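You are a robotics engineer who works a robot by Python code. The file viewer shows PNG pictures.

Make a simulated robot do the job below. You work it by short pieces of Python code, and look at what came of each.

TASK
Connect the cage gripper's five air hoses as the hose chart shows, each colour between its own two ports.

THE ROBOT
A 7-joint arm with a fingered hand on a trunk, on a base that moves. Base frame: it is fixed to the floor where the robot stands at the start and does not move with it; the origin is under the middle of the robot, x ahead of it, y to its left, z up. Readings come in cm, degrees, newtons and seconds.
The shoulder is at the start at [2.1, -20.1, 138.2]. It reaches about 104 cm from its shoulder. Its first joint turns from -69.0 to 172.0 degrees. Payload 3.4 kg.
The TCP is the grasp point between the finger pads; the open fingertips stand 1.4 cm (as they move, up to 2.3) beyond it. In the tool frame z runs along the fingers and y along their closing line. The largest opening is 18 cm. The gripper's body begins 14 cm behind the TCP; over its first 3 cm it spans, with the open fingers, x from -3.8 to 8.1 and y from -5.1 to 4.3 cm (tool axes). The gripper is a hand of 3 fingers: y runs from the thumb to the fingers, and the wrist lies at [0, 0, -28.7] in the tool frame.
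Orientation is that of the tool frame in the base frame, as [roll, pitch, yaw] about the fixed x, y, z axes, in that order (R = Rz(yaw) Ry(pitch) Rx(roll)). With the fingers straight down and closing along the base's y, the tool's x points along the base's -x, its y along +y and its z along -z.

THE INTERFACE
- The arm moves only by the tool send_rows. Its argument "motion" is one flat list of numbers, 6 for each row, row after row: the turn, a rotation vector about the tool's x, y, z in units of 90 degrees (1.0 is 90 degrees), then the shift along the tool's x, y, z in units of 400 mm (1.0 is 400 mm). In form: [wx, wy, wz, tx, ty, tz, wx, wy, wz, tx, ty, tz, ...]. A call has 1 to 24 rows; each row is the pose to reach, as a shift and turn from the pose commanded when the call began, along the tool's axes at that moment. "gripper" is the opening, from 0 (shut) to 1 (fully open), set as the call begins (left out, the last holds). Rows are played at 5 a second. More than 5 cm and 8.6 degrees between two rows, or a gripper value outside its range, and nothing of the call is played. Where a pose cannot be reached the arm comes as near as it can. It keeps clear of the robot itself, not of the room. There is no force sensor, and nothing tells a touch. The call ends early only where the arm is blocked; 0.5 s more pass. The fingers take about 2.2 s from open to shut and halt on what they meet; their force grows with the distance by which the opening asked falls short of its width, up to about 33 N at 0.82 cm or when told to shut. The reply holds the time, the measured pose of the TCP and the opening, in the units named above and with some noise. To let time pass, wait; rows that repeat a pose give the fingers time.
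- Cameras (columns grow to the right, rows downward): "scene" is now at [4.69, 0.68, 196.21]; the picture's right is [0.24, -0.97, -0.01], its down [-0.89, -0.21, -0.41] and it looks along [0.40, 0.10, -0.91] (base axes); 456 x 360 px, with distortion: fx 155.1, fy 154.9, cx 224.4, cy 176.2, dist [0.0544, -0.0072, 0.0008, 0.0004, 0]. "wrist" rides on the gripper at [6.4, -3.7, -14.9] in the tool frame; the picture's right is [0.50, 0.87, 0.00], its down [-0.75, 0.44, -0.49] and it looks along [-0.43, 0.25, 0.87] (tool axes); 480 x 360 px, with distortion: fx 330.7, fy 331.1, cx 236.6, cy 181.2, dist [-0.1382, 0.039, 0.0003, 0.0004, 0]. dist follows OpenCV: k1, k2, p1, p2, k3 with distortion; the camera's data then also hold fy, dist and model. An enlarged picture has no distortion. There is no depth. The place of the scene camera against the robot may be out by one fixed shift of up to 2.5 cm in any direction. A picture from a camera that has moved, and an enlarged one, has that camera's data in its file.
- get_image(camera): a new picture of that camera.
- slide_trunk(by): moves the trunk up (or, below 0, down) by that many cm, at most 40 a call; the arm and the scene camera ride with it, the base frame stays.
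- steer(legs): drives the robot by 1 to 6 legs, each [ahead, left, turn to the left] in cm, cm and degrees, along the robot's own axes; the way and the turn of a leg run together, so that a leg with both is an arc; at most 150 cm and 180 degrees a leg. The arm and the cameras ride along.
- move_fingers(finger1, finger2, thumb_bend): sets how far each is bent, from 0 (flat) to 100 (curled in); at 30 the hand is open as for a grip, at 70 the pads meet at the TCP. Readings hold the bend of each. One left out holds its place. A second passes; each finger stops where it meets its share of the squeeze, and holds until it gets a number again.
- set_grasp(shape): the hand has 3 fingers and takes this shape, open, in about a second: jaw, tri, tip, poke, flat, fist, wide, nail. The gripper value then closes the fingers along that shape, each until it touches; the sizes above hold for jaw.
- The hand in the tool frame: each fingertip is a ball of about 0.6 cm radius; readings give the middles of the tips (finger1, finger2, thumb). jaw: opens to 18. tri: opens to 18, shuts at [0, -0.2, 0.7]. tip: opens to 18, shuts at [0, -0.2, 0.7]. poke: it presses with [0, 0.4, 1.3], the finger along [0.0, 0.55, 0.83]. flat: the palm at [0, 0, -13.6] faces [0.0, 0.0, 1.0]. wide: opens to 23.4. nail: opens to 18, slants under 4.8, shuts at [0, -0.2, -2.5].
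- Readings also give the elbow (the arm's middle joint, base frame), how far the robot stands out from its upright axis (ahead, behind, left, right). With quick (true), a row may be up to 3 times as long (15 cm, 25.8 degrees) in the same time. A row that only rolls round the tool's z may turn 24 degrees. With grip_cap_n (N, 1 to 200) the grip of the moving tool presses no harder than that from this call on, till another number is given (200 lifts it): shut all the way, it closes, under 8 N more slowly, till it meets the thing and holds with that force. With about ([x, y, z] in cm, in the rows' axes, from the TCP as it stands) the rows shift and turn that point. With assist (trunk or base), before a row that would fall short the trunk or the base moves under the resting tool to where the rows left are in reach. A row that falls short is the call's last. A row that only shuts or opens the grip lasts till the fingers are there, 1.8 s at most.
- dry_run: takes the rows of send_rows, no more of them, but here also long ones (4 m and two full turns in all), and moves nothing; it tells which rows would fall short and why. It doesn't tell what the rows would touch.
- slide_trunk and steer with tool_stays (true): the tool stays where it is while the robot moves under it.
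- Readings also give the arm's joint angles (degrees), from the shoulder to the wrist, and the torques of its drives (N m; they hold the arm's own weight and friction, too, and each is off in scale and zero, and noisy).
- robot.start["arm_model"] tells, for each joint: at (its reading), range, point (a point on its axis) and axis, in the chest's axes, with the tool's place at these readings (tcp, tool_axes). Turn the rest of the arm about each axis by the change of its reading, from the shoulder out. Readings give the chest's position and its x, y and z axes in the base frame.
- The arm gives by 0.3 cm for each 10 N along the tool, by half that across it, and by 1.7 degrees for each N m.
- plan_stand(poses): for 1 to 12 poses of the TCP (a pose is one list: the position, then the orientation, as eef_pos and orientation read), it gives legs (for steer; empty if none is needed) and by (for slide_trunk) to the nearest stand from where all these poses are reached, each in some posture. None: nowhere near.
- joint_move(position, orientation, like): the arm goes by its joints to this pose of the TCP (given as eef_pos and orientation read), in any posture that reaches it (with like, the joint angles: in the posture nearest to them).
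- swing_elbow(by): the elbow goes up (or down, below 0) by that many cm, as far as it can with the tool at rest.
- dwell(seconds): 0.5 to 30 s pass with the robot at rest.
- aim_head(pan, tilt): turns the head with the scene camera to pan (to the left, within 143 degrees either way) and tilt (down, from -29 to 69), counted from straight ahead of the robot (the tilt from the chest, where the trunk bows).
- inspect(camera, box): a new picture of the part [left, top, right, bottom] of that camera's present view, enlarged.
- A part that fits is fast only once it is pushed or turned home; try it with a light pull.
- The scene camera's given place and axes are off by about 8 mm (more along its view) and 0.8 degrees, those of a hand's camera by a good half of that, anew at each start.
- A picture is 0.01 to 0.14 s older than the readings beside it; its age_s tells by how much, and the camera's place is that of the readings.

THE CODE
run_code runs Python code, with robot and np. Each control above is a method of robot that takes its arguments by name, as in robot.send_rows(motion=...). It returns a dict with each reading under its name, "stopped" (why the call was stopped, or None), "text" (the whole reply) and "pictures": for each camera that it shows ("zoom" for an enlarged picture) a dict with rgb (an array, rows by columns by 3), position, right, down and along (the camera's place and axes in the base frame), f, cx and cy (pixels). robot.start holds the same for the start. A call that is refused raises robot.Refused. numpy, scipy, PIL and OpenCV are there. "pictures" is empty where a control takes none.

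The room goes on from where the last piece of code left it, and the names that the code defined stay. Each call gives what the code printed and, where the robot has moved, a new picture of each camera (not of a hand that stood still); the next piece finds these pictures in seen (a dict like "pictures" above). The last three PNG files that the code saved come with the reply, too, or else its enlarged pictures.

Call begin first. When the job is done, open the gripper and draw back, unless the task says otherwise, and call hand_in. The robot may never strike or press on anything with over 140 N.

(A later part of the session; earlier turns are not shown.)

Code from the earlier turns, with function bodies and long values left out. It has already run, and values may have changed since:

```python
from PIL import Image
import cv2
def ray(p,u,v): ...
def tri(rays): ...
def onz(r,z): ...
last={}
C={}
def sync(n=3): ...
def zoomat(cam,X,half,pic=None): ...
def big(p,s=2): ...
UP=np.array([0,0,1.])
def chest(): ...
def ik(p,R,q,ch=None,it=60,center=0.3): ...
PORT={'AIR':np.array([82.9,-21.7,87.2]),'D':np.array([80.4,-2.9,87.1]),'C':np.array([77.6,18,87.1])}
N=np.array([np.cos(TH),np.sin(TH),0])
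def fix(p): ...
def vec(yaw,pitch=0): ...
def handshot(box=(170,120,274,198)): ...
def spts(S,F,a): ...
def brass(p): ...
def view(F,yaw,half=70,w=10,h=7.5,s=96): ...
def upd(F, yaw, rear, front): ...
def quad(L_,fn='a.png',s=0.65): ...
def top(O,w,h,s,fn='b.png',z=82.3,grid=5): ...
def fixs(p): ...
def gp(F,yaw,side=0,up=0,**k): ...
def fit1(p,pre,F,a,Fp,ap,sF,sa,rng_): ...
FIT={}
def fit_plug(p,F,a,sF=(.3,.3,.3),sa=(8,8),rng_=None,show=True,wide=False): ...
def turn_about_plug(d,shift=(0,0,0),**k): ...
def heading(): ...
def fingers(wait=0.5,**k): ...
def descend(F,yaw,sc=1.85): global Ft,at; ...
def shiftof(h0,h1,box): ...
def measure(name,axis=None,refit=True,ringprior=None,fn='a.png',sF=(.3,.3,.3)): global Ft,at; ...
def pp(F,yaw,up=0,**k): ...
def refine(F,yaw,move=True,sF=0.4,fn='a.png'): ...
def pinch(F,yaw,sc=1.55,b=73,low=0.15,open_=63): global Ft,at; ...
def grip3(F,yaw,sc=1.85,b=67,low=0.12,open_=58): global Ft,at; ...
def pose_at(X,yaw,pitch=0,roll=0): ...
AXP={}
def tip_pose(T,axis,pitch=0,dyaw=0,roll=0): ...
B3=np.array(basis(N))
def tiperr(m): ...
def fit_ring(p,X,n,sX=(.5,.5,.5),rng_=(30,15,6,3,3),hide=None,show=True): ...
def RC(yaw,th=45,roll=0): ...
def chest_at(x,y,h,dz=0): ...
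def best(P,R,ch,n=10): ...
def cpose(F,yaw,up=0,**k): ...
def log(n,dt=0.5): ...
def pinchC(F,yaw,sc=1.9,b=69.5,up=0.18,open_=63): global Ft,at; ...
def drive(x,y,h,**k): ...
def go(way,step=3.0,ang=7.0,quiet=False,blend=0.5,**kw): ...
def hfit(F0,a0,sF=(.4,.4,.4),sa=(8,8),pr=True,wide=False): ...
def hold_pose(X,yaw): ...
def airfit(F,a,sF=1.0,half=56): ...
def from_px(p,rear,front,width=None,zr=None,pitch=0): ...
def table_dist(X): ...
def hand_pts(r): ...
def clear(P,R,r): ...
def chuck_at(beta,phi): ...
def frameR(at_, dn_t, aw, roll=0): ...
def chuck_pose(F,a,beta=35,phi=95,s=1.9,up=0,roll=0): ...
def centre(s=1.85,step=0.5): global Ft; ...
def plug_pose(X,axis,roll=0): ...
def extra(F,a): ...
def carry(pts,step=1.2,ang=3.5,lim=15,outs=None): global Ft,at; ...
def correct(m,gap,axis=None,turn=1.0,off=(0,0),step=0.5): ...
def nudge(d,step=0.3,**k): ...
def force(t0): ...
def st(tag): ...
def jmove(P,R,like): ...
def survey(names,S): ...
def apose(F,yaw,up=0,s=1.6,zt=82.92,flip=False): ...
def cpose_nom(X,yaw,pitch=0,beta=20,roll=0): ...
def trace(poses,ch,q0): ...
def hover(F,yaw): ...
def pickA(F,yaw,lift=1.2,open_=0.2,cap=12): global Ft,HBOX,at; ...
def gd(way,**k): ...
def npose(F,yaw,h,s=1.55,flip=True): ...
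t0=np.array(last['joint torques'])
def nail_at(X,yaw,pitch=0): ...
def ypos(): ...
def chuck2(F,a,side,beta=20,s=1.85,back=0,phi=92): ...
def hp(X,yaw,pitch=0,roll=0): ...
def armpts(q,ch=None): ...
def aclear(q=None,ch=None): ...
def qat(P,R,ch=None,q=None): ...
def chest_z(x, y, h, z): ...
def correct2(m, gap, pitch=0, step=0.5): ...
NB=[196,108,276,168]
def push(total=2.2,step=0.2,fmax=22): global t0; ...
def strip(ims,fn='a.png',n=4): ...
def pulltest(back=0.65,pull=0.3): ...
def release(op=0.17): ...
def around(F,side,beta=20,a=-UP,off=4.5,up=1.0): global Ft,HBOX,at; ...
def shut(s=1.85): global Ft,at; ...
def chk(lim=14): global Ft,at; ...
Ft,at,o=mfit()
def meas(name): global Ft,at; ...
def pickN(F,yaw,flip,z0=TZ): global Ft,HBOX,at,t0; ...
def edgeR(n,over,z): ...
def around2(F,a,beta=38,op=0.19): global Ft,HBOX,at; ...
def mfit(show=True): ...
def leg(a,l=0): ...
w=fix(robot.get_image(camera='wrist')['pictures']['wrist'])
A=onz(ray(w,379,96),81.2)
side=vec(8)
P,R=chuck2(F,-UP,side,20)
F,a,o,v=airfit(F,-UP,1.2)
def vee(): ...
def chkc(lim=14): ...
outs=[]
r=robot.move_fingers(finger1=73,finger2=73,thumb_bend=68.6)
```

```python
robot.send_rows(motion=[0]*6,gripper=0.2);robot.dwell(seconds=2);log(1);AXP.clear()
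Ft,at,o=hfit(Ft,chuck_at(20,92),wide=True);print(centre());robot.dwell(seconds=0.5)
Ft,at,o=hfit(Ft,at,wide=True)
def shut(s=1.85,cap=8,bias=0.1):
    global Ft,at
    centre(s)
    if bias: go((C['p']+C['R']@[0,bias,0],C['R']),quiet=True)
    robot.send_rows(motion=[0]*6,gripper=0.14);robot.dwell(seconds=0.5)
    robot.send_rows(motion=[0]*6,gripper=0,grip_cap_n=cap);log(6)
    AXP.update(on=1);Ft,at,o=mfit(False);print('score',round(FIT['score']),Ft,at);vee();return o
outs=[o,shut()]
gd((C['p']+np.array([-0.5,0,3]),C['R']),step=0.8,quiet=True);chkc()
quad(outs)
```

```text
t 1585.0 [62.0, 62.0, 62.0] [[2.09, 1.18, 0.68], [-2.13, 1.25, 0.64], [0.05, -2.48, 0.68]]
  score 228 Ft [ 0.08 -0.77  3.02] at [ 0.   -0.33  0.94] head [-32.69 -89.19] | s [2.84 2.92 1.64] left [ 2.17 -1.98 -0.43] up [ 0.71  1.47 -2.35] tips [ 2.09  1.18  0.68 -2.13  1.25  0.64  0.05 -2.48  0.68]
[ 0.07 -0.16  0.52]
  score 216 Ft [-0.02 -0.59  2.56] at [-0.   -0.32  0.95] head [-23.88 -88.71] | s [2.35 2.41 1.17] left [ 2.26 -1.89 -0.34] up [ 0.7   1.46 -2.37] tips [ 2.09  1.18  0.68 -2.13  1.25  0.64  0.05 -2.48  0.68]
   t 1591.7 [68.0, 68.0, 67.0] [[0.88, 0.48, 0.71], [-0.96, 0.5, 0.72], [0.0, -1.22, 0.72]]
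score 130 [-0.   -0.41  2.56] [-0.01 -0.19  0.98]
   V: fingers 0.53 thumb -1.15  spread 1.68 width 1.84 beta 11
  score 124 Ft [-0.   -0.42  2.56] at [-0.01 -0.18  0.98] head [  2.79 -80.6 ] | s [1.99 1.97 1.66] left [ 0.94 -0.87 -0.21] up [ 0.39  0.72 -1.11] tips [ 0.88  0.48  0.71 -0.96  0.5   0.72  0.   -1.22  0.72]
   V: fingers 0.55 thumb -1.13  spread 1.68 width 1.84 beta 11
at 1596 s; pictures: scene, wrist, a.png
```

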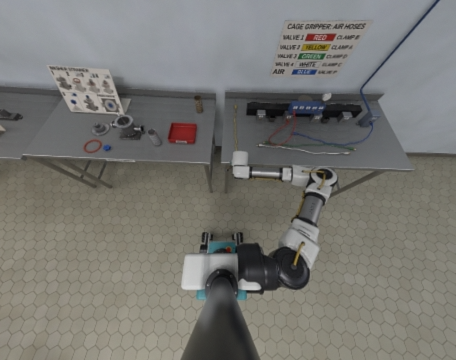

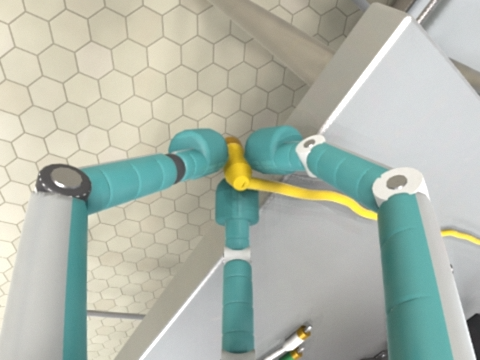

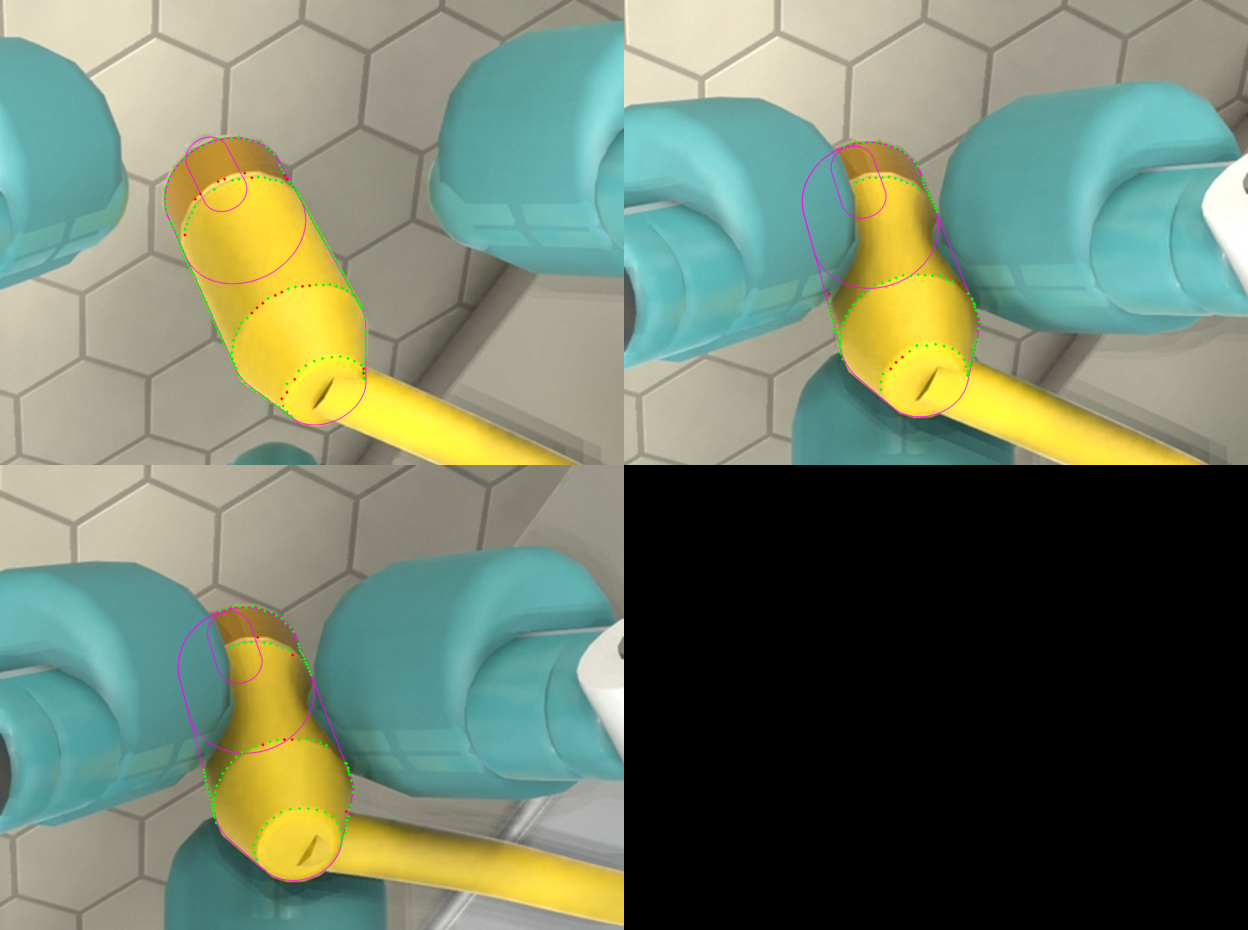

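```python
outs=[]
gd((C['p']+np.array([-1,0,8]),C['R']),step=1,quiet=True);chkc()
drive(-48,66,10,tool_stays=True)
w1=[hp([25,69,98],205,-72),hp([26,67,108],255,-52),hp([28,65,120],310,-28),hp([30,64,132],368,-3)]
t=trace([(C['p'],C['R'])]+w1,chest(),last['joint angles']);print(t)
gd(w1[:2],step=1.2,ang=4);chkc()
gd(w1[2:3],step=1.2,ang=4);chkc()
gd(w1[3:],step=1.2,ang=4);chkc()
quad(outs);zz=top([50,60],70,70,9)
```

```text
score 126 Ft [ 0.02 -0.43  2.55] at [ 0.01 -0.19  0.98] head [  8.89 -80.98] | s [1.97 1.98 1.64] left [ 0.95 -0.86 -0.2 ] up [ 0.39  0.73 -1.1 ] tips [ 0.88  0.48  0.71 -0.96  0.5   0.72  0.   -1.22  0.72]
   V: fingers 0.56 thumb -1.12  spread 1.68 width 1.84 beta 11
base [-48.14, 65.91, 10.4] None tcp [25.74, 69.71, 91.76]
(-259, [[90, 30, -92, 93, 68, -78, 66], [101, 7, -93, 42, 99, -101, 21], [107, -8, -100, 26, 90, -115, -36], [116, -23, -79, 2, 51, -51, -148], [170, -23, -43, 2, 88, -96, -172]])
would fall short: row 3, 4, 5 (row 3: the arm is stretched; short by 2.1 cm and 12.0 degrees; no clear posture reaches the last pose from here; it does with the base 20.0 cm ahead and 0.0 to the left; it does with the tool turned by [16.0, -24.0, 10.0] degrees about the base axes; with assist the robot looks for a place from which the rows are in reach)
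fingertips at the last pose, as now bent (base frame): [[25.6, 68.9, 109.1], [27.3, 68.5, 109.1], [26.1, 67.2, 109.9]]
Traceback (most recent call last):
  File "code177", line 7, in <module>
    gd(w1[:2],step=1.2,ang=4);chkc()
    ~~^^^^^^^^^^^^^^^^^^^^^^^
  File "code101", line 4, in gd
    if not t.startswith('every row'): print(t);raise RuntimeError('dry run failed')
                                               ^^^^^^^^^^^^^^^^^^^^^^^^^^^^^^^^^^^^
RuntimeError: dry run failed
at 1604 s; pictures: scene, wrist, 2068_zoom.png
```

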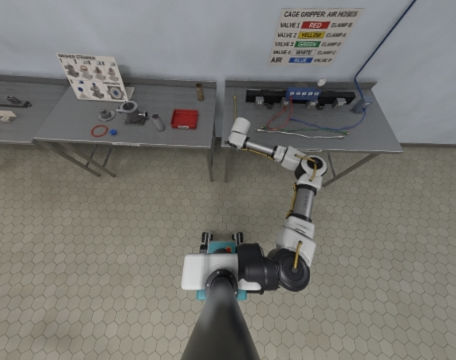

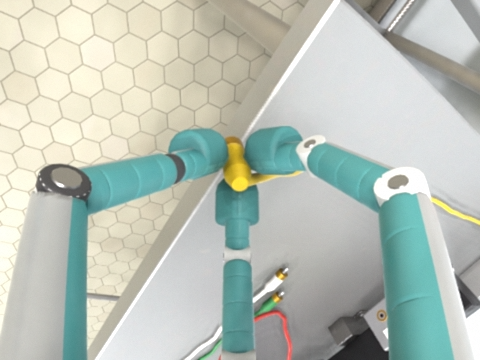

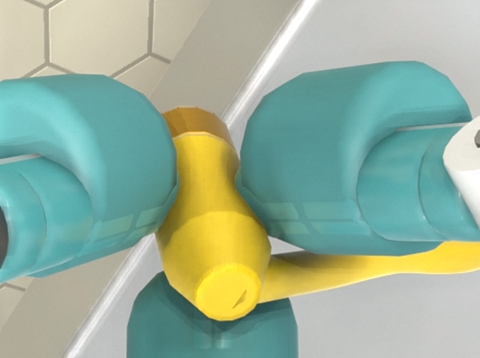

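```python
w1=[hp([23,69,98],205,-75),hp([22,66,108],260,-58),hp([26,64,120],320,-30),hp([30,64,130],368,-3)]
res=[]
for bx in(-48,-42,-36):
    for by in(60,66,72,78):
        ch=chest_z(bx,by,10,123);q0=qat(C['p'],C['R'],ch)[0];t=trace([(C['p'],C['R'])]+w1,ch,q0);res.append((t[0],bx,by,t[1]))
for r in sorted(res,reverse=True)[:4]: print(r)
```

```text
(10, -42, 66, [[88, 34, -94, 106, 65, -79, 75], [104, 24, -96, 82, 103, -92, 43], [118, 12, -109, 73, 112, -105, -15], [133, 16, -116, 105, 86, -100, -53], [108, 52, -93, 132, 27, -82, -92]])
(10, -48, 78, [[86, 45, -90, 100, 67, -75, 58], [103, 31, -96, 74, 100, -95, 27], [116, 21, -111, 69, 105, -105, -28], [127, 33, -114, 106, 72, -100, -65], [101, 66, -85, 125, 28, -64, -105]])
(9, -42, 72, [[87, 42, -92, 110, 64, -79, 71], [104, 31, -97, 87, 102, -93, 40], [120, 20, -111, 81, 111, -104, -15], [133, 25, -116, 112, 82, -101, -54], [105, 61, -89, 135, 27, -77, -97]])
(9, -48, 72, [[87, 38, -91, 97, 66, -76, 63], [102, 24, -96, 69, 100, -94, 30], [115, 13, -110, 62, 106, -106, -27], [127, 24, -115, 101, 76, -100, -62], [103, 58, -88, 124, 27, -70, -100]])
at 1604 s; pictures: none, as the robot has not moved
```

```python
outs=[]
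drive(-43,69,10,tool_stays=True)
gd(w1[:2],step=1.2,ang=4);chkc()
gd(w1[2:3],step=1.2,ang=4);chkc()
gd(w1[3:],step=1.2,ang=4);chkc()
quad(outs);zz=top([50,60],70,70,9)
```

```text
base [-43.2, 69.14, 10.1] None tcp [25.74, 69.71, 91.72]
at [22.23, 67.36, 110.29] err [-0.    0.06  0.07] [-0.21 -0.12 -0.07] w 1.23 q [120.3, 13.4, -110.0, 72.4, 112.1, -106.5, -17.2]
  score 126 Ft [ 0.01 -0.39  2.55] at [-0.   -0.17  0.98] head [-98.55 -58.73] | s [1.96 1.92 1.72] left [-0.85  0.93 -0.03] up [-0.56 -0.56  1.14] tips [ 0.88  0.48  0.71 -0.9   0.52  0.75  0.02 -1.21  0.65]
   V: fingers 0.56 thumb -1.14  spread 1.70 width 1.78 beta 10
at [24.34, 65.32, 121.16] err [ 0.03 -0.1  -0.18] [0.07 0.1  0.04] w 1.23 q [135.6, 18.8, -117.4, 105.2, 85.6, -99.1, -56.2]
  score 130 Ft [-0.   -0.37  2.59] at [-0.01 -0.17  0.99] head [-38.97 -31.38] | s [2.   1.95 1.77] left [-0.86  0.92 -0.02] up [-0.54 -0.56  1.15] tips [ 0.88  0.48  0.71 -0.9   0.52  0.75  0.02 -1.21  0.65]
   V: fingers 0.55 thumb -1.15  spread 1.70 width 1.78 beta 10
at [27.43, 63.61, 130.3] err [-0.02 -0.03  0.11] [ 0.08  0.03 -0.16] w 1.22 q [139.5, 51.4, -125.3, 131.1, 32.2, -67.4, -79.8]
  score 137 Ft [-0.01 -0.34  2.62] at [-0.   -0.15  0.99] head [ 8.67 -5.11] | s [2.02 1.98 1.82] left [-0.88  0.9  -0.03] up [-0.52 -0.56  1.16] tips [ 0.88  0.48  0.71 -0.9   0.52  0.75  0.02 -1.21  0.65]
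   V: fingers 0.54 thumb -1.16  spread 1.70 width 1.78 beta 9
at 1622 s; pictures: scene, wrist, a.png, b.png
```

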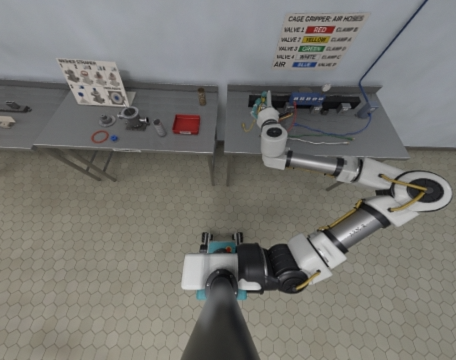

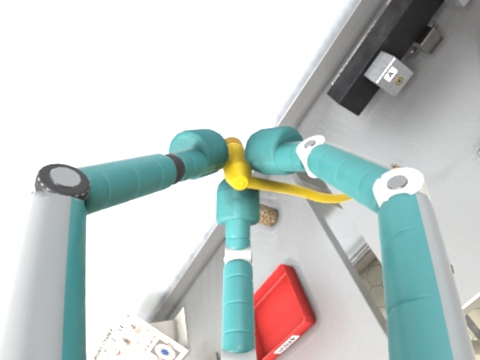

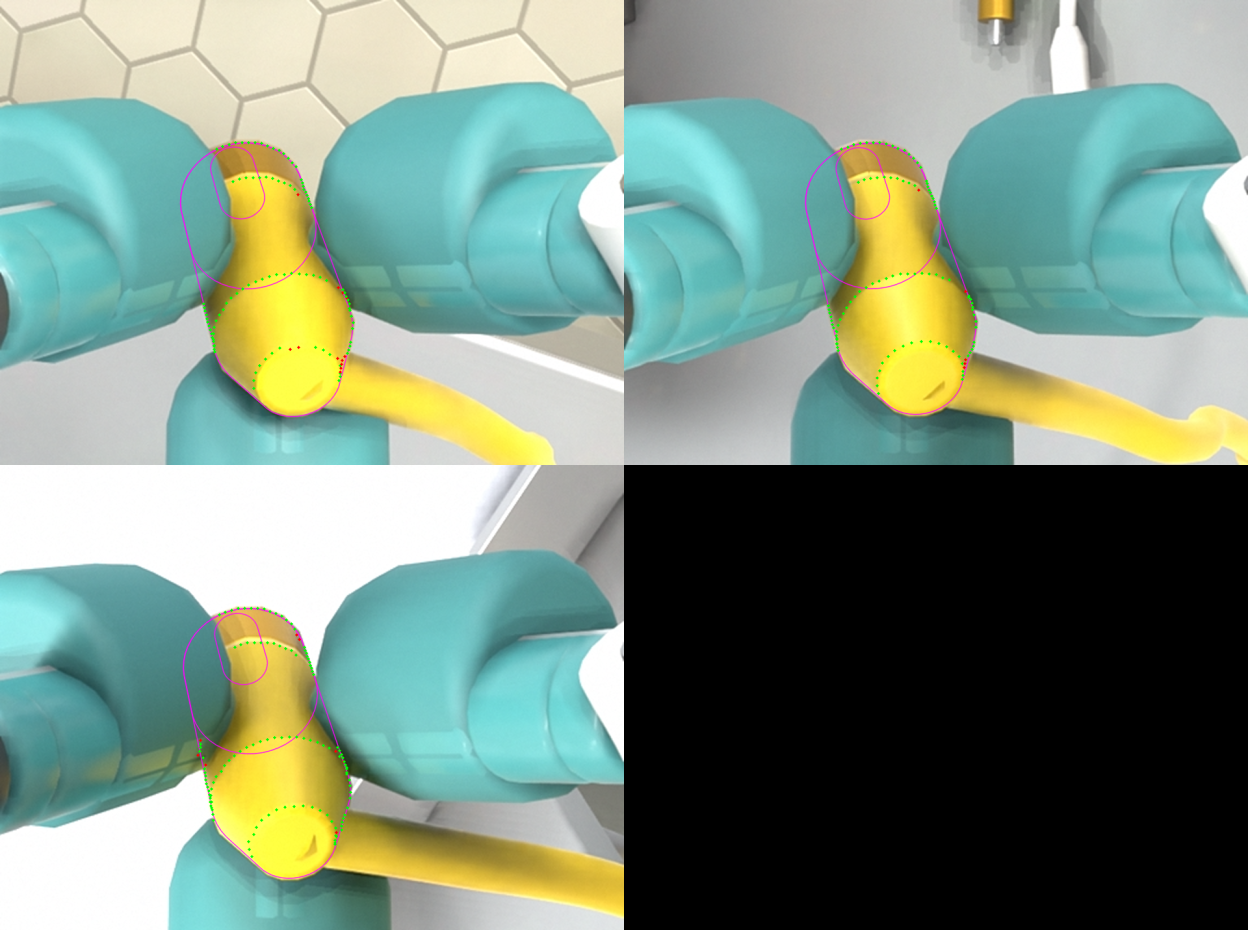

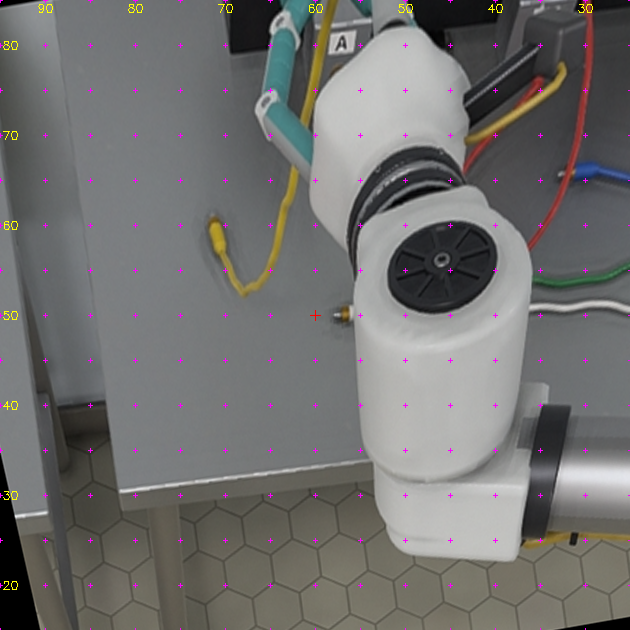

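```python
outs=[]
r=robot.slide_trunk(by=16);last.update(r);sync(1);print(r['eef_pos'])
leg(-8,3);robot.dwell(seconds=3);chkc()
z0=zoomat('scene',[28,66,90],60)
r=robot.slide_trunk(by=-10);last.update(r);sync(1);print(r['eef_pos'],r['chest position'])
gd([hp([24,66,116],8,-3)],step=1.5);chkc()
P,R=hp(PORT['A'],8.2,-2);res=[]
for bx in(-20,-14,-8):
  for by in(84,90,96,102):
    ch=chest_z(bx,by,10,130);q,e,m_,el=ik(P,R,[60,50,-110,80,-50,-50,-30],ch,it=40)
    if e<0.05: res.append((aclear(q,ch),bx,by,q.round().astype(int).tolist(),round(m_),el.round().tolist()))
for r in sorted(res,reverse=True)[:8]: print(r)
quad(outs+[big(z0)])
```

```text
[27.43, 63.63, 146.17]
base [-51.91, 70.72, 10.3] None X [ 21.41  66.58 146.06]
  score 121 Ft [ 0.01 -0.35  2.55] at [-0.01 -0.14  0.99] head [ 8.76 -6.04] | s [1.96 1.96 1.76] left [-0.89  0.82  0.  ] up [-0.53 -0.55  1.11] tips [ 0.91  0.45  0.69 -0.8   0.47  0.67  0.02 -1.21  0.65]
   V: fingers 0.54 thumb -1.11  spread 1.66 width 1.71 beta 8
[18.82, 64.98, 136.35] [-50.72, 70.36, 127.45]
at [21.59, 65.29, 116.16] err [ 0.13 -0.38  0.02] [-0.24  0.21 -0.13] w 1.18 q [68.1, 51.9, -83.0, 123.3, -7.2, -73.6, -92.0]
  score 130 Ft [-0.03 -0.32  2.63] at [-0.01 -0.13  0.99] head [ 7.8  -3.84] | s [2.03 2.05 1.86] left [-0.93  0.86 -0.04] up [-0.51 -0.59  1.14] tips [ 0.91  0.45  0.69 -0.88  0.53  0.67  0.02 -1.21  0.65]
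   V: fingers 0.55 thumb -1.14  spread 1.69 width 1.79 beta 7
(5.1, -20, 90, [51, 50, -85, 48, -94, -27, 2], 46, [12.0, 47.0, 113.0])
(5.0, -14, 96, [46, 61, -84, 58, -95, -30, 4], 56, [13.0, 48.0, 115.0])
(4.5, -8, 102, [41, 69, -84, 63, -98, -35, 9], 61, [15.0, 51.0, 118.0])
(4.1, -8, 96, [38, 67, -81, 70, -87, -35, -6], 66, [15.0, 45.0, 117.0])
(3.9, -14, 102, [50, 62, -90, 50, -105, -32, 20], 48, [13.0, 54.0, 117.0])
(3.9, -20, 96, [55, 52, -91, 41, -105, -29, 19], 39, [12.0, 53.0, 115.0])
(3.2, -20, 102, [58, 51, -99, 31, -114, -33, 36], 29, [13.0, 60.0, 115.0])
(3.0, -14, 90, [43, 58, -80, 63, -83, -31, -12], 61, [13.0, 43.0, 114.0])
at 1645 s; pictures: scene, wrist, a.png
```

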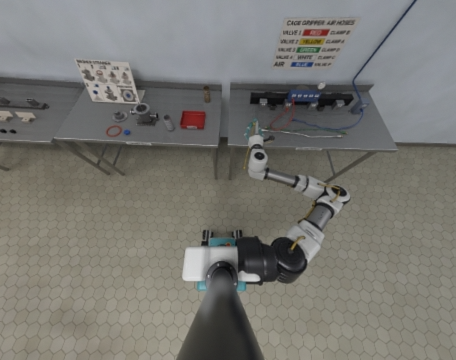

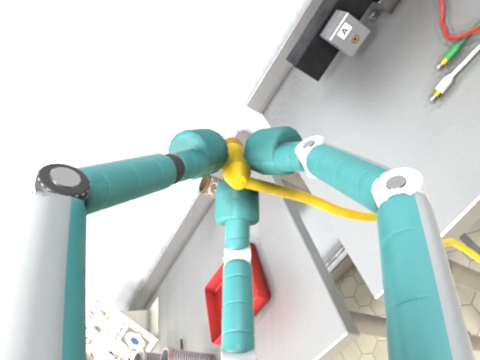

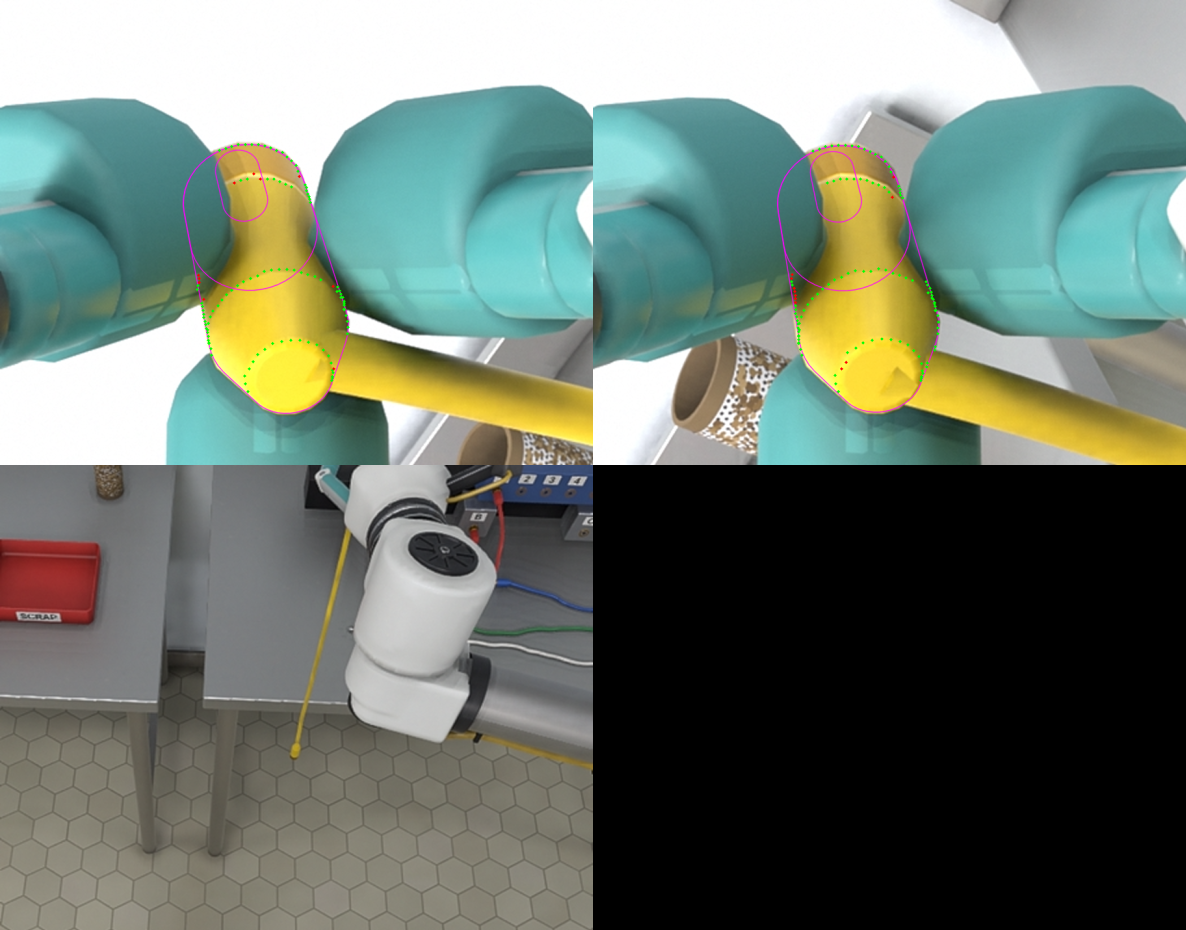

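```python
outs=[]
leg(26,-3);chkc()
r=robot.slide_trunk(by=3,tool_stays=True);last.update(r);sync(1)
gd([hp([54,63,108],8,-4)],step=1.2,quiet=True)
drive(-14,96,10,tool_stays=True);print(last['joint angles'],last['elbow'],aclear());chkc()
gd([hp([60,59,97],8,-5)],step=1.0);print(aclear())
q=qat(*hp(PORT['A'],8.2,-2));print(q,aclear(q[0]))
quad(outs);zz=top([50,55],70,64,11)
```

```text
base [-25.56, 72.16, 10.4] None X [ 50.61  67.75 115.94]
  score 113 Ft [ 0.02 -0.35  2.54] at [-0.   -0.12  0.99] head [ 7.66 -4.29] | s [1.93 1.91 1.77] left [-0.89  0.8   0.01] up [-0.57 -0.59  1.08] tips [ 0.91  0.45  0.69 -0.78  0.46  0.71  0.02 -1.21  0.65]
   V: fingers 0.58 thumb -1.08  spread 1.66 width 1.69 beta 7
base [-13.63, 96.15, 10.4] None tcp [51.9, 62.42, 107.87]
[45.5, 94.8, -83.8, 117.9, -50.6, -37.8, -44.2] [-0.37, 38.53, 130.49] 21.9
  score 127 Ft [ 0.06 -0.38  2.49] at [ 0.01 -0.14  0.99] head [ 7.42 -3.03] | s [1.89 1.89 1.71] left [-0.87  0.82  0.03] up [-0.57 -0.59  1.08] tips [ 0.91  0.45  0.69 -0.78  0.46  0.71  0.02 -1.21  0.65]
   V: fingers 0.58 thumb -1.08  spread 1.66 width 1.69 beta 8
at [57.75, 58.47, 97.2] err [ 0.25 -0.22  0.01] [-0.01  0.03  0.04] w 1.17 q [42.9, 83.3, -83.9, 95.0, -67.4, -31.7, -25.7]
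13.4
(array([ 46.08,  61.28, -84.31,  58.06, -95.23, -30.04,   4.13]), np.float64(0.0), 56, array([ 13.43,  47.64, 115.61])) 5.1
at 1673 s; pictures: scene, wrist, a.png, b.png
```

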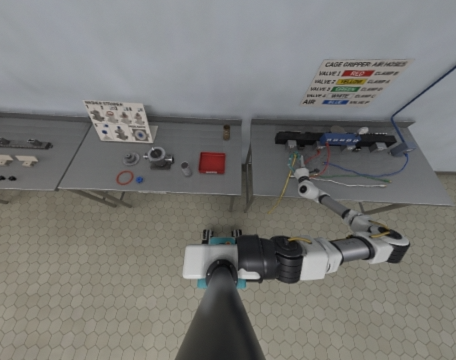

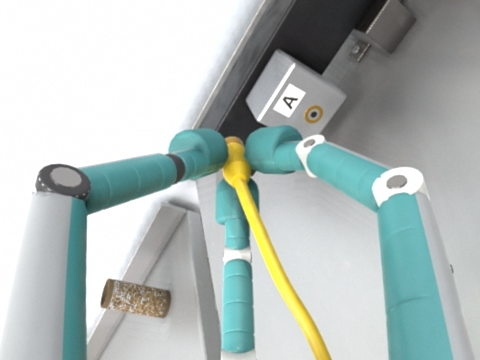

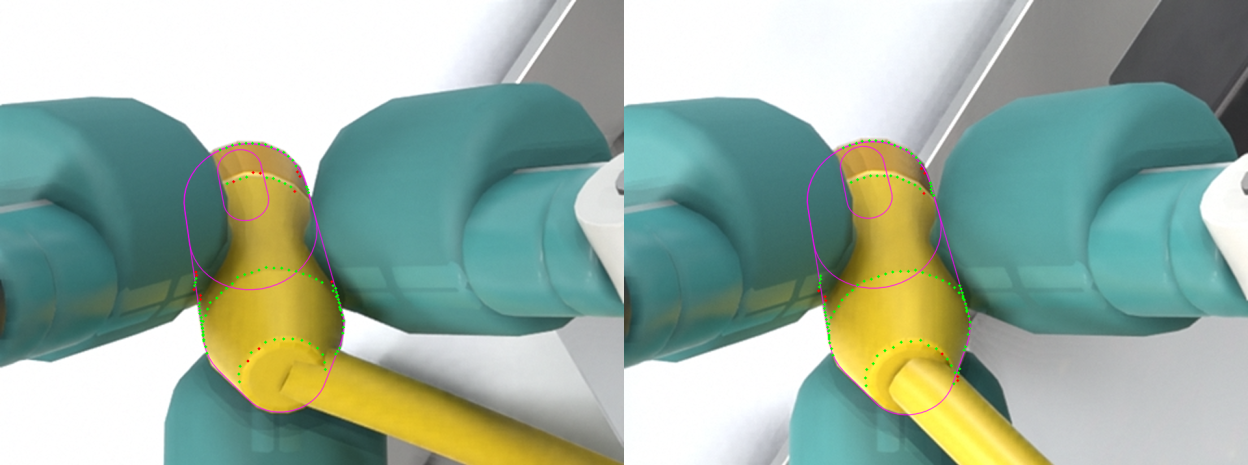

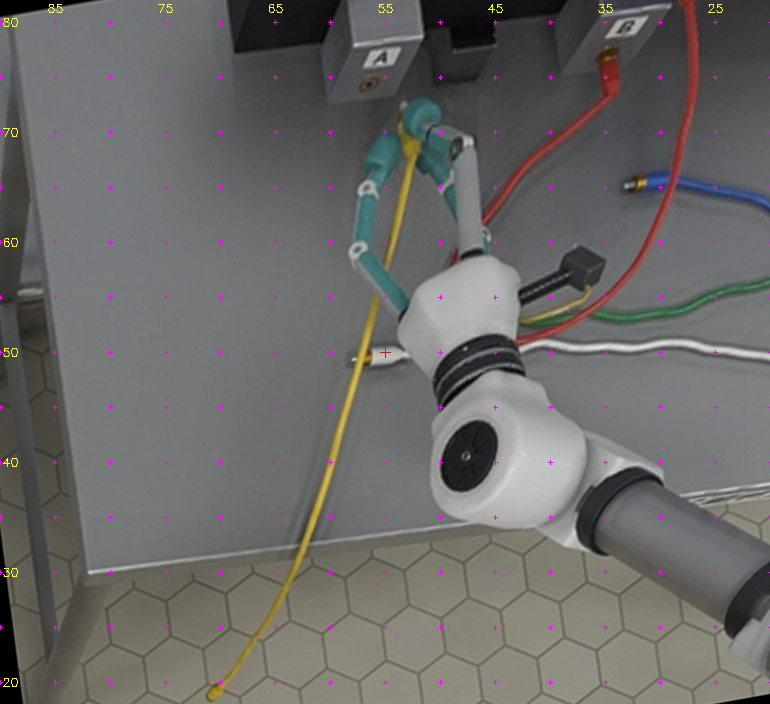

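```python
def approach(name,pitch=0,roll=0):
    P,R=hp(PORT[name]-N*7+UP*1.0,8.2,pitch-2,roll);c=aclear(qat(P,R)[0]);print('arm clear',c)
    if c<2: raise RuntimeError('arm low')
    gd((P,R),step=0.8,ang=3,quiet=True);chkc()
    m=meas(name);correct2(m,5,pitch);m=meas(name);correct2(m,3.7,pitch);m=meas(name)
    e=tiperr(m)
    if np.hypot(e[1],e[2])>0.1: correct2(m,3.5,pitch);m=meas(name)
    print(tiperr(m),aclear(),last['joint angles']);return m
outs=[];m=approach('A',-2)
```

```text
arm clear 6.3
  score 123 Ft [ 0.05 -0.34  2.48] at [-0.01 -0.13  0.99] head [ 9.17 -4.14] | s [1.89 1.86 1.7 ] left [-0.84  0.85  0.04] up [-0.55 -0.56  1.1 ] tips [ 0.91  0.45  0.69 -0.78  0.46  0.71  0.02 -1.21  0.65]
   V: fingers 0.56 thumb -1.10  spread 1.66 width 1.69 beta 8
fit: n 113 inl 101 score 121 sd [0.02 0.01 0.05] [0.16 0.15]
  plug moved in hand [ 0.01  0.01 -0.01] [0.44 0.51 0.07] tips [[0.91, 0.45, 0.69], [-0.78, 0.46, 0.71], [0.02, -1.21, 0.65]]
ring: n 144 inl 139 med 0.26 sd [0.01 0.01 0.04]
  port - collar (ahead,left,up): ring [ 6.77 -0.23 -1.27]  by map [ 6.8  -0.16 -1.11]  plug dir (left,up) deg [ 0.35 -4.75]  port seen at [70.33 58.39 87.37]
fit: n 107 inl 99 score 120 sd [0.02 0.01 0.05] [0.19 0.15]
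  plug moved in hand [0.   0.03 0.01] [0.38 0.96 0.11] tips [[0.91, 0.45, 0.69], [-0.78, 0.46, 0.71], [0.02, -1.21, 0.65]]
ring: n 144 inl 135 med 0.28 sd [0.01 0.01 0.04]
  port - collar (ahead,left,up): ring [ 5.11 -0.02 -0.01]  by map [5.11 0.07 0.09]  plug dir (left,up) deg [-0.51 -2.98]  port seen at [70.37 58.37 87.43]
fit: n 104 inl 96 score 119 sd [0.02 0.01 0.05] [0.2  0.16]
  plug moved in hand [0.   0.02 0.  ] [0.3  0.69 0.07] tips [[0.91, 0.45, 0.69], [-0.78, 0.46, 0.71], [0.02, -1.21, 0.65]]
ring: n 138 inl 132 med 0.27 sd [0.01 0.01 0.03]
  port - collar (ahead,left,up): ring [ 3.57 -0.06  0.06]  by map [3.6  0.15 0.28]  plug dir (left,up) deg [-0.41 -2.84]  port seen at [70.35 58.26 87.32]
fit: n 107 inl 93 score 117 sd [0.02 0.01 0.05] [0.2  0.15]
  plug moved in hand [ 0.01  0.01 -0.01] [0.18 0.43 0.04] tips [[0.91, 0.45, 0.69], [-0.78, 0.46, 0.71], [0.02, -1.21, 0.65]]
ring: n 139 inl 133 med 0.27 sd [0.01 0.01 0.03]
  port - collar (ahead,left,up): ring [ 3.47 -0.02  0.  ]  by map [3.53 0.18 0.06]  plug dir (left,up) deg [ 0.04 -2.18]  port seen at [70.32 58.27 87.48]
[ 2.55 -0.02  0.04] 4.5 [43.6, 65.2, -87.1, 64.3, -90.6, -37.3, 0.2]
at 1690 s; pictures: scene, wrist, a.png
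```

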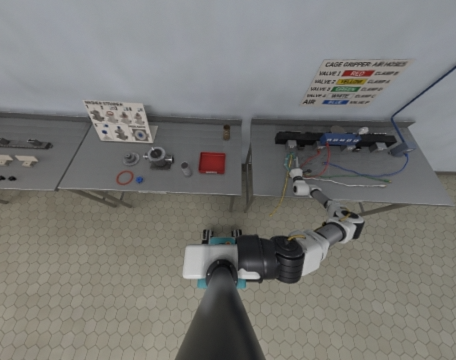

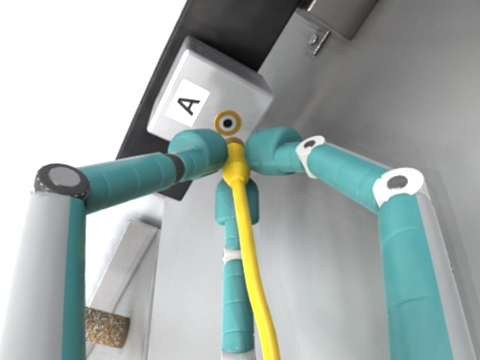

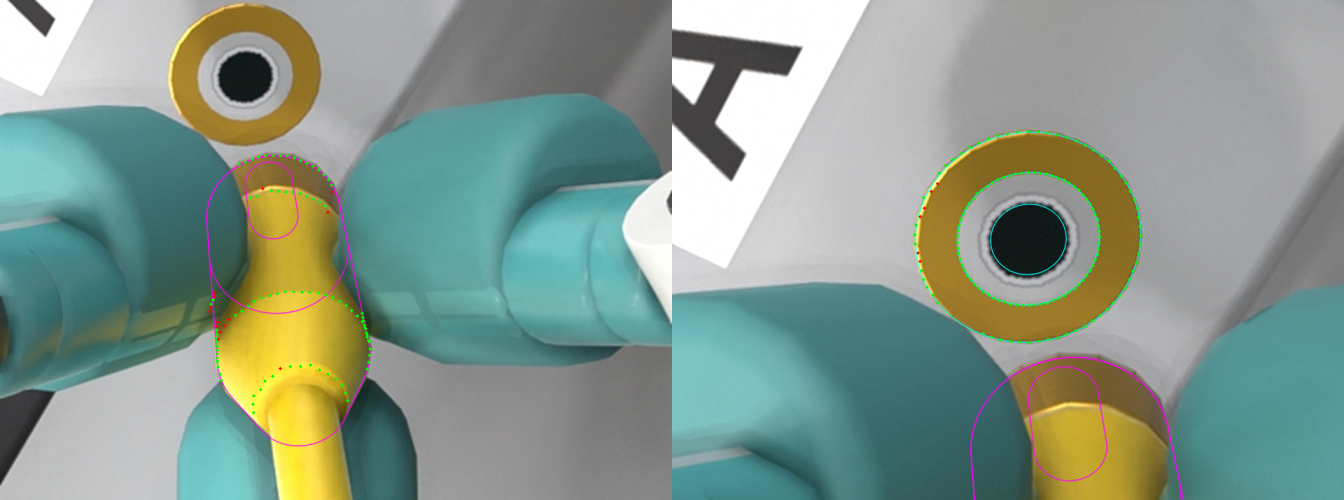

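```python
def push(total=2.0,step=0.2,fmax=19,capat=0.6):
    global t0
    last.update(robot.dwell(seconds=0.5));t0=np.array(last['joint torques']);s=0;ims=[]
    while s<total-1e-6:
        nudge([step,0,0]);s+=step
        if capat and abs(s-capat)<1e-6: robot.send_rows(motion=[0]*6,gripper=0,grip_cap_n=12);robot.dwell(seconds=1)
        last.update(robot.dwell(seconds=0.5));f=force(t0)
        lag=B3@(np.array(last['eef_pos'])-C['p']);print('%.2f'%s,f.round(1),'lag',lag.round(2),np.round(last['fingertips'],1).ravel())
        ims.append(handshot(NB)['rgb'])
        if f[0]>fmax or np.linalg.norm(f[1:])>12: print('limit');break
    return s,ims
correct2(m,1.4,-2)
s,ims=push(2.0);strip(ims,'b.png')
```

```text
0.20 [ 1.9  0.2 -0.6] lag [-0.05  0.04  0.12] [ 0.9  0.4  0.7 -0.8  0.5  0.7  0.  -1.2  0.6]
0.40 [ 0.7 -0.8 -0.2] lag [ 0.04 -0.01 -0.05] [ 0.9  0.4  0.7 -0.8  0.5  0.7  0.  -1.2  0.6]
0.60 [ 2.5 -0.2 -0.8] lag [-0.01 -0.03  0.02] [ 0.9  0.4  0.7 -0.8  0.5  0.7  0.  -1.2  0.6]
0.80 [ 4.5 -0.3 -1. ] lag [-0.11 -0.01  0.07] [ 0.9  0.4  0.7 -0.8  0.5  0.7  0.  -1.2  0.6]
1.00 [ 7.7  0.  -1.6] lag [-0.21  0.03  0.06] [ 0.9  0.6  0.7 -0.8  0.5  0.7  0.  -1.2  0.6]
1.20 [ 8.9 -0.3 -1.4] lag [-0.36  0.01 -0.01] [ 0.9  0.6  0.7 -0.8  0.5  0.7  0.  -1.2  0.6]
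1.40 [12.1 -0.2 -1.4] lag [-0.45  0.   -0.02] [ 0.8  0.6  0.6 -0.8  0.5  0.7  0.  -1.1  0.6]
1.60 [14.9 -0.7 -1.3] lag [-0.55 -0.02  0.07] [ 0.8  0.6  0.6 -0.8  0.5  0.7  0.  -1.1  0.6]
1.80 [10.5  0.1 -0.5] lag [-0.31 -0.03 -0.01] [ 0.8  0.6  0.6 -0.8  0.5  0.7  0.  -1.1  0.6]
2.00 [15.4  0.1 -2. ] lag [-0.54  0.04 -0.05] [ 0.8  0.6  0.5 -0.8  0.5  0.7  0.  -1.1  0.6]
at 1706 s; pictures: scene, wrist, b.png
```

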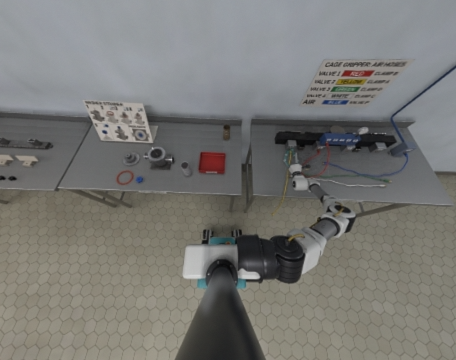

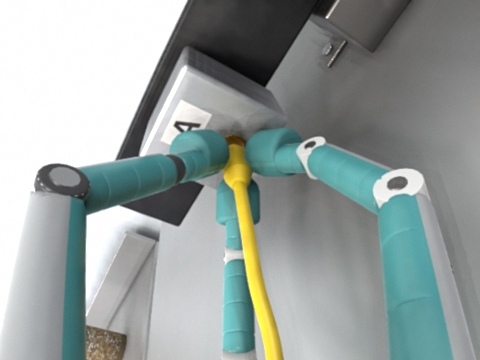

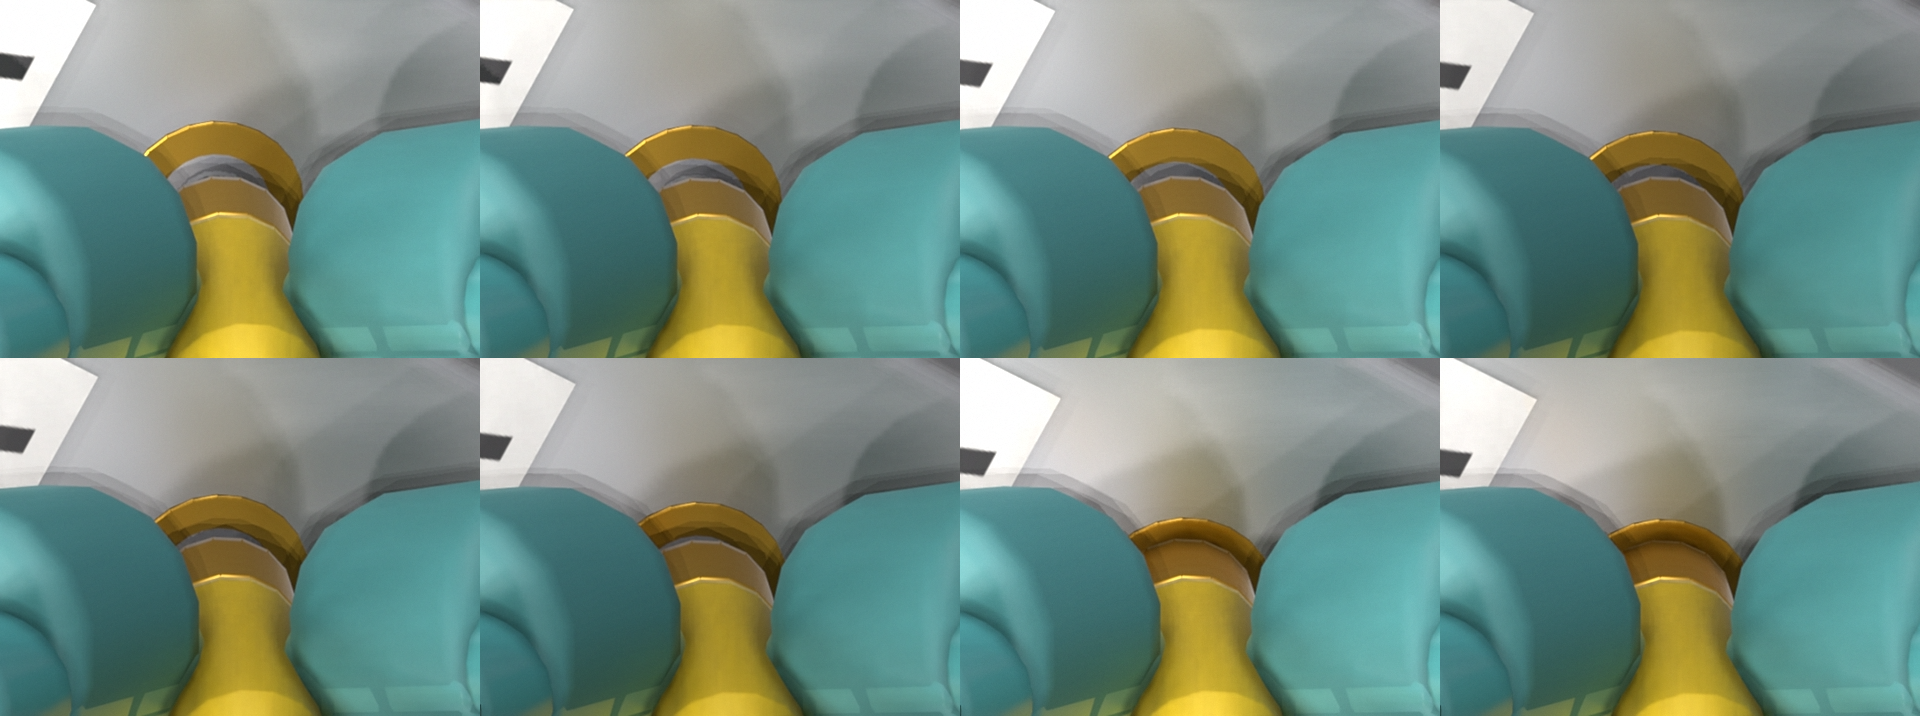

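```python
ims=pulltest(0.6,0.3)
i2=release();strip(ims+[cv2.resize(i,(480,358)) for i in i2],'a.png')
gd((C['p']-N*4+UP*8,C['R']),quiet=True)
zz=top([45,60],64,64,11)
drive(-36,76,10)
r=robot.slide_trunk(by=-7,tool_stays=True);last.update(r);sync(1);print(last['joint angles'],last['elbow'],r['chest position'])
g0=chuck2(np.array([24,65,59.]),-UP,vec(-5),20)
w1=[cpose_nom([34,48,106],330,-35,10),cpose_nom([25,56,102],270,-65,10)]
w2=[(g0[0]+np.array([-6,0,35]),g0[1])]
t=trace([(C['p'],C['R'])]+w1+w2+[g0],chest(),last['joint angles']);print(t,[aclear(q) for q in t[1]])
gd(w1);gd(w2);print(aclear(),last['elbow'])
```

```text
neutral [2.77 0.61 1.98] lag [0.04 0.   0.04] [[0.75, 0.59, 0.75], [-0.79, 0.6, 0.62], [0.04, -1.08, 0.58]]
pull [-2.94  0.24  1.7 ] lag [ 0.18 -0.04  0.12] [[0.91, 0.58, 0.73], [-0.82, 0.5, 0.76], [0.04, -1.08, 0.58]]
neutral [ 3.58 -0.5  -0.36] lag [-0.08 -0.06  0.1 ] [[0.87, 0.61, 0.74], [-0.82, 0.5, 0.76], [0.04, -1.08, 0.58]]
base [-35.43, 75.48, 9.9] None tcp [36.31, 36.17, 106.53]
[47.9, 95.9, -73.6, 104.4, -64.6, -23.6, -25.3] [-22.0, 18.57, 124.33] [-33.91, 75.53, 123.17]
(5, [[44, 96, -70, 103, -68, -23, -21], [84, 63, -80, 126, 44, -102, -86], [116, 47, -108, 106, 99, -99, -26], [94, 58, -96, 139, 68, -89, 95], [41, 42, -80, 99, 27, -68, 80]]) [32.4, 40.4, 45.7, 41.5, 11.6]
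at [24.98, 57.04, 104.29] err [-0.02  0.04 -0.16] [-0.21  0.08 -0.03] w 3.11 q [99.0, 48.0, -88.8, 107.3, 90.8, -109.1, -23.7]
at [17.78, 65.16, 96.42] err [ 0.04  0.14 -0.13] [0.29 0.07 0.12] w 3.11 q [87.6, 57.4, -91.8, 139.2, 64.3, -90.6, 95.0]
42.3 [-0.83, 30.5, 122.62]
at 1732 s; pictures: scene, wrist, a.png, b.png
```

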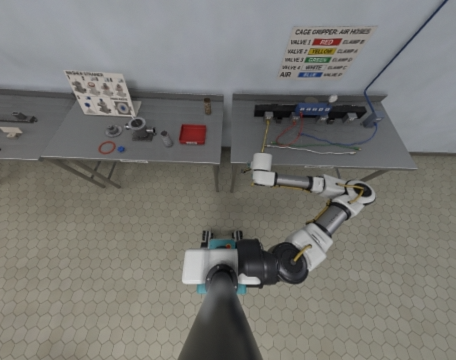

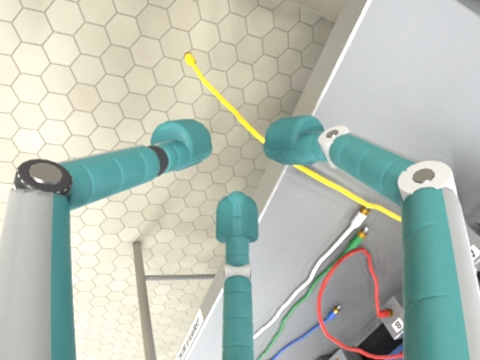

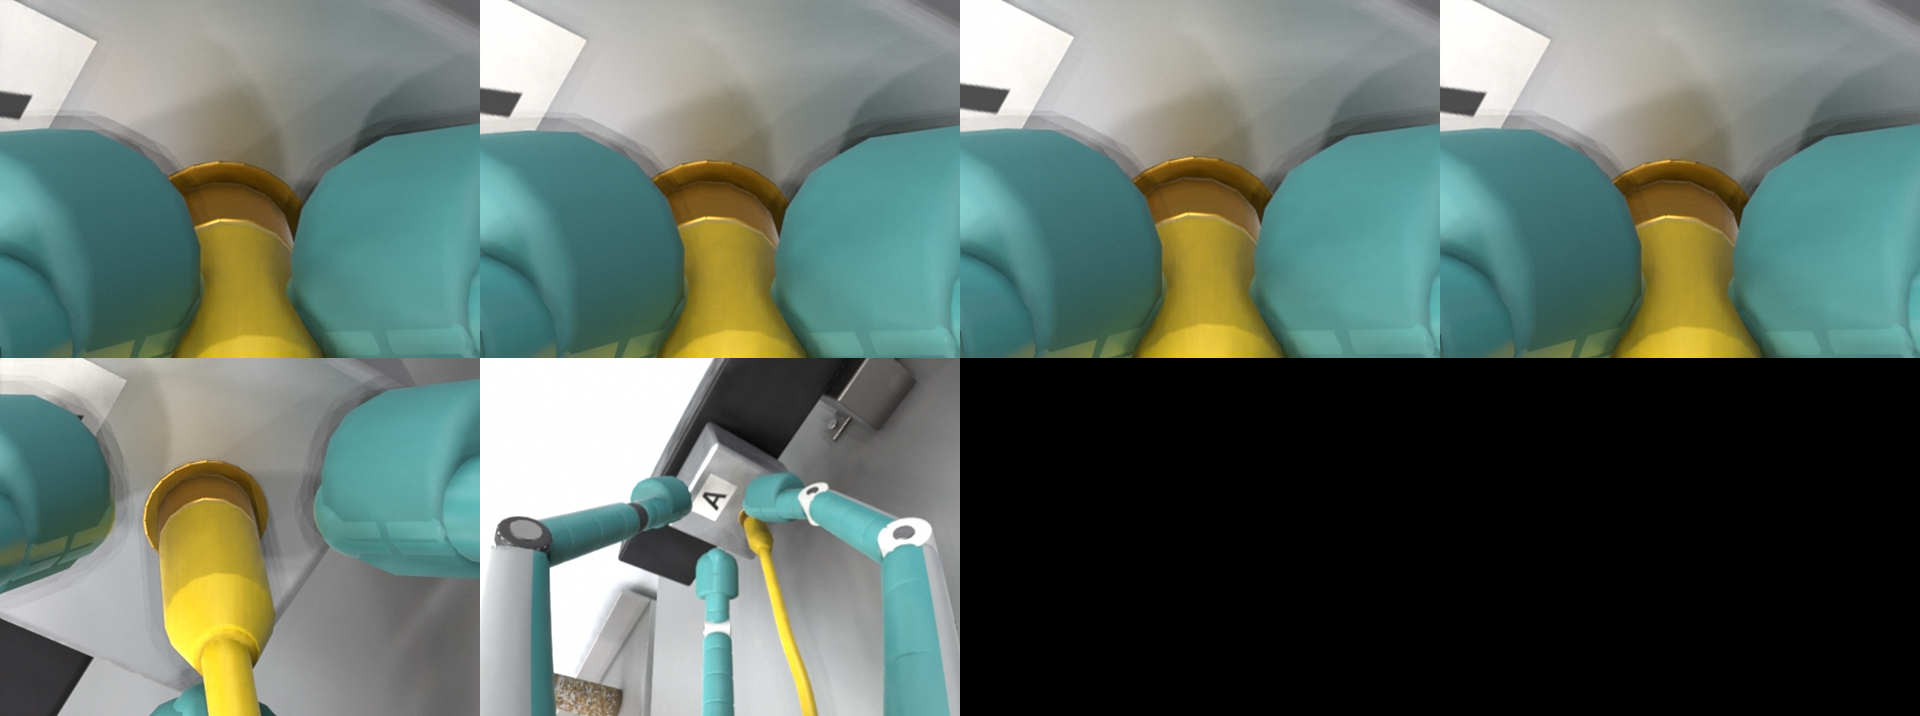

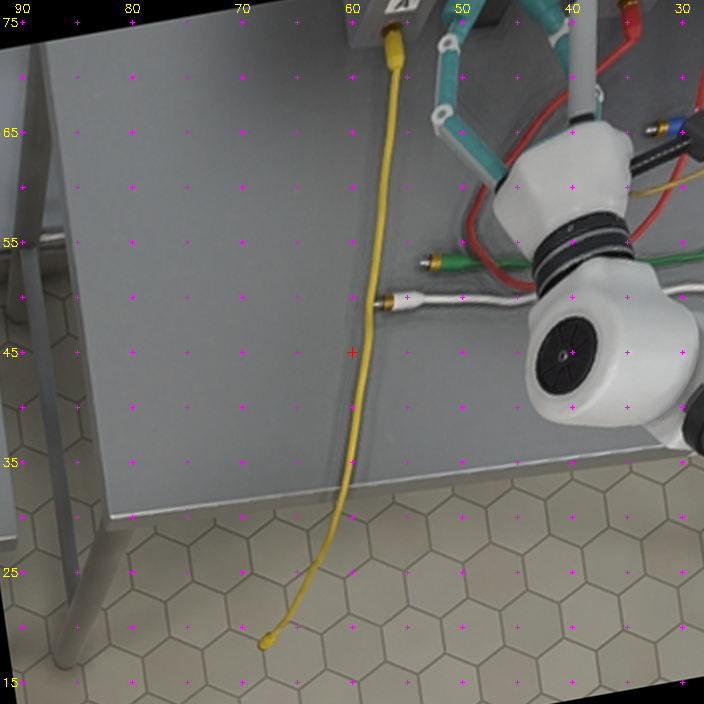

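```python
def locate(uv,xy,zz):
    w=fix(robot.get_image(camera='wrist')['pictures']['wrist'])
    d=np.array([xy[0],xy[1],82.3])-zz['position']
    X,e=tri([ray(w,*uv),(zz['position'],d/np.linalg.norm(d))]);print(X,e);return X
X=locate((189,60),(18.6,67.9),zz)
F=X-UP*3;side=vec(-3)
P,R=chuck2(F,-UP,side,20);gd((P+np.array([-6,0,6]),R),gripper=0.22);print(aclear(),clear(C['p'],C['R'],2.4))
AXP.clear();F,a,o,v=airfit(F,-UP,1.5)
Image.fromarray(o).save('a.png')
```

```text
[24.28 61.73 60.39] [0.5492826231301269, 0.5492826231301176]
at [18.16, 61.72, 66.13] err [ 0.13 -0.02  0.19] [-0.32 -0.   -0.28] w 3.92 q [59.2, 52.1, -108.4, 113.0, 26.6, -62.7, 97.3]
19.1 12.320430089540492
fit: n 109 inl 97 score 128 sd [0.26 0.15 0.34] [0.62 0.98]
F [24.55 61.25 57.94] head [-23.6  -86.41]
at 1735 s; pictures: scene, wrist, a.png
```

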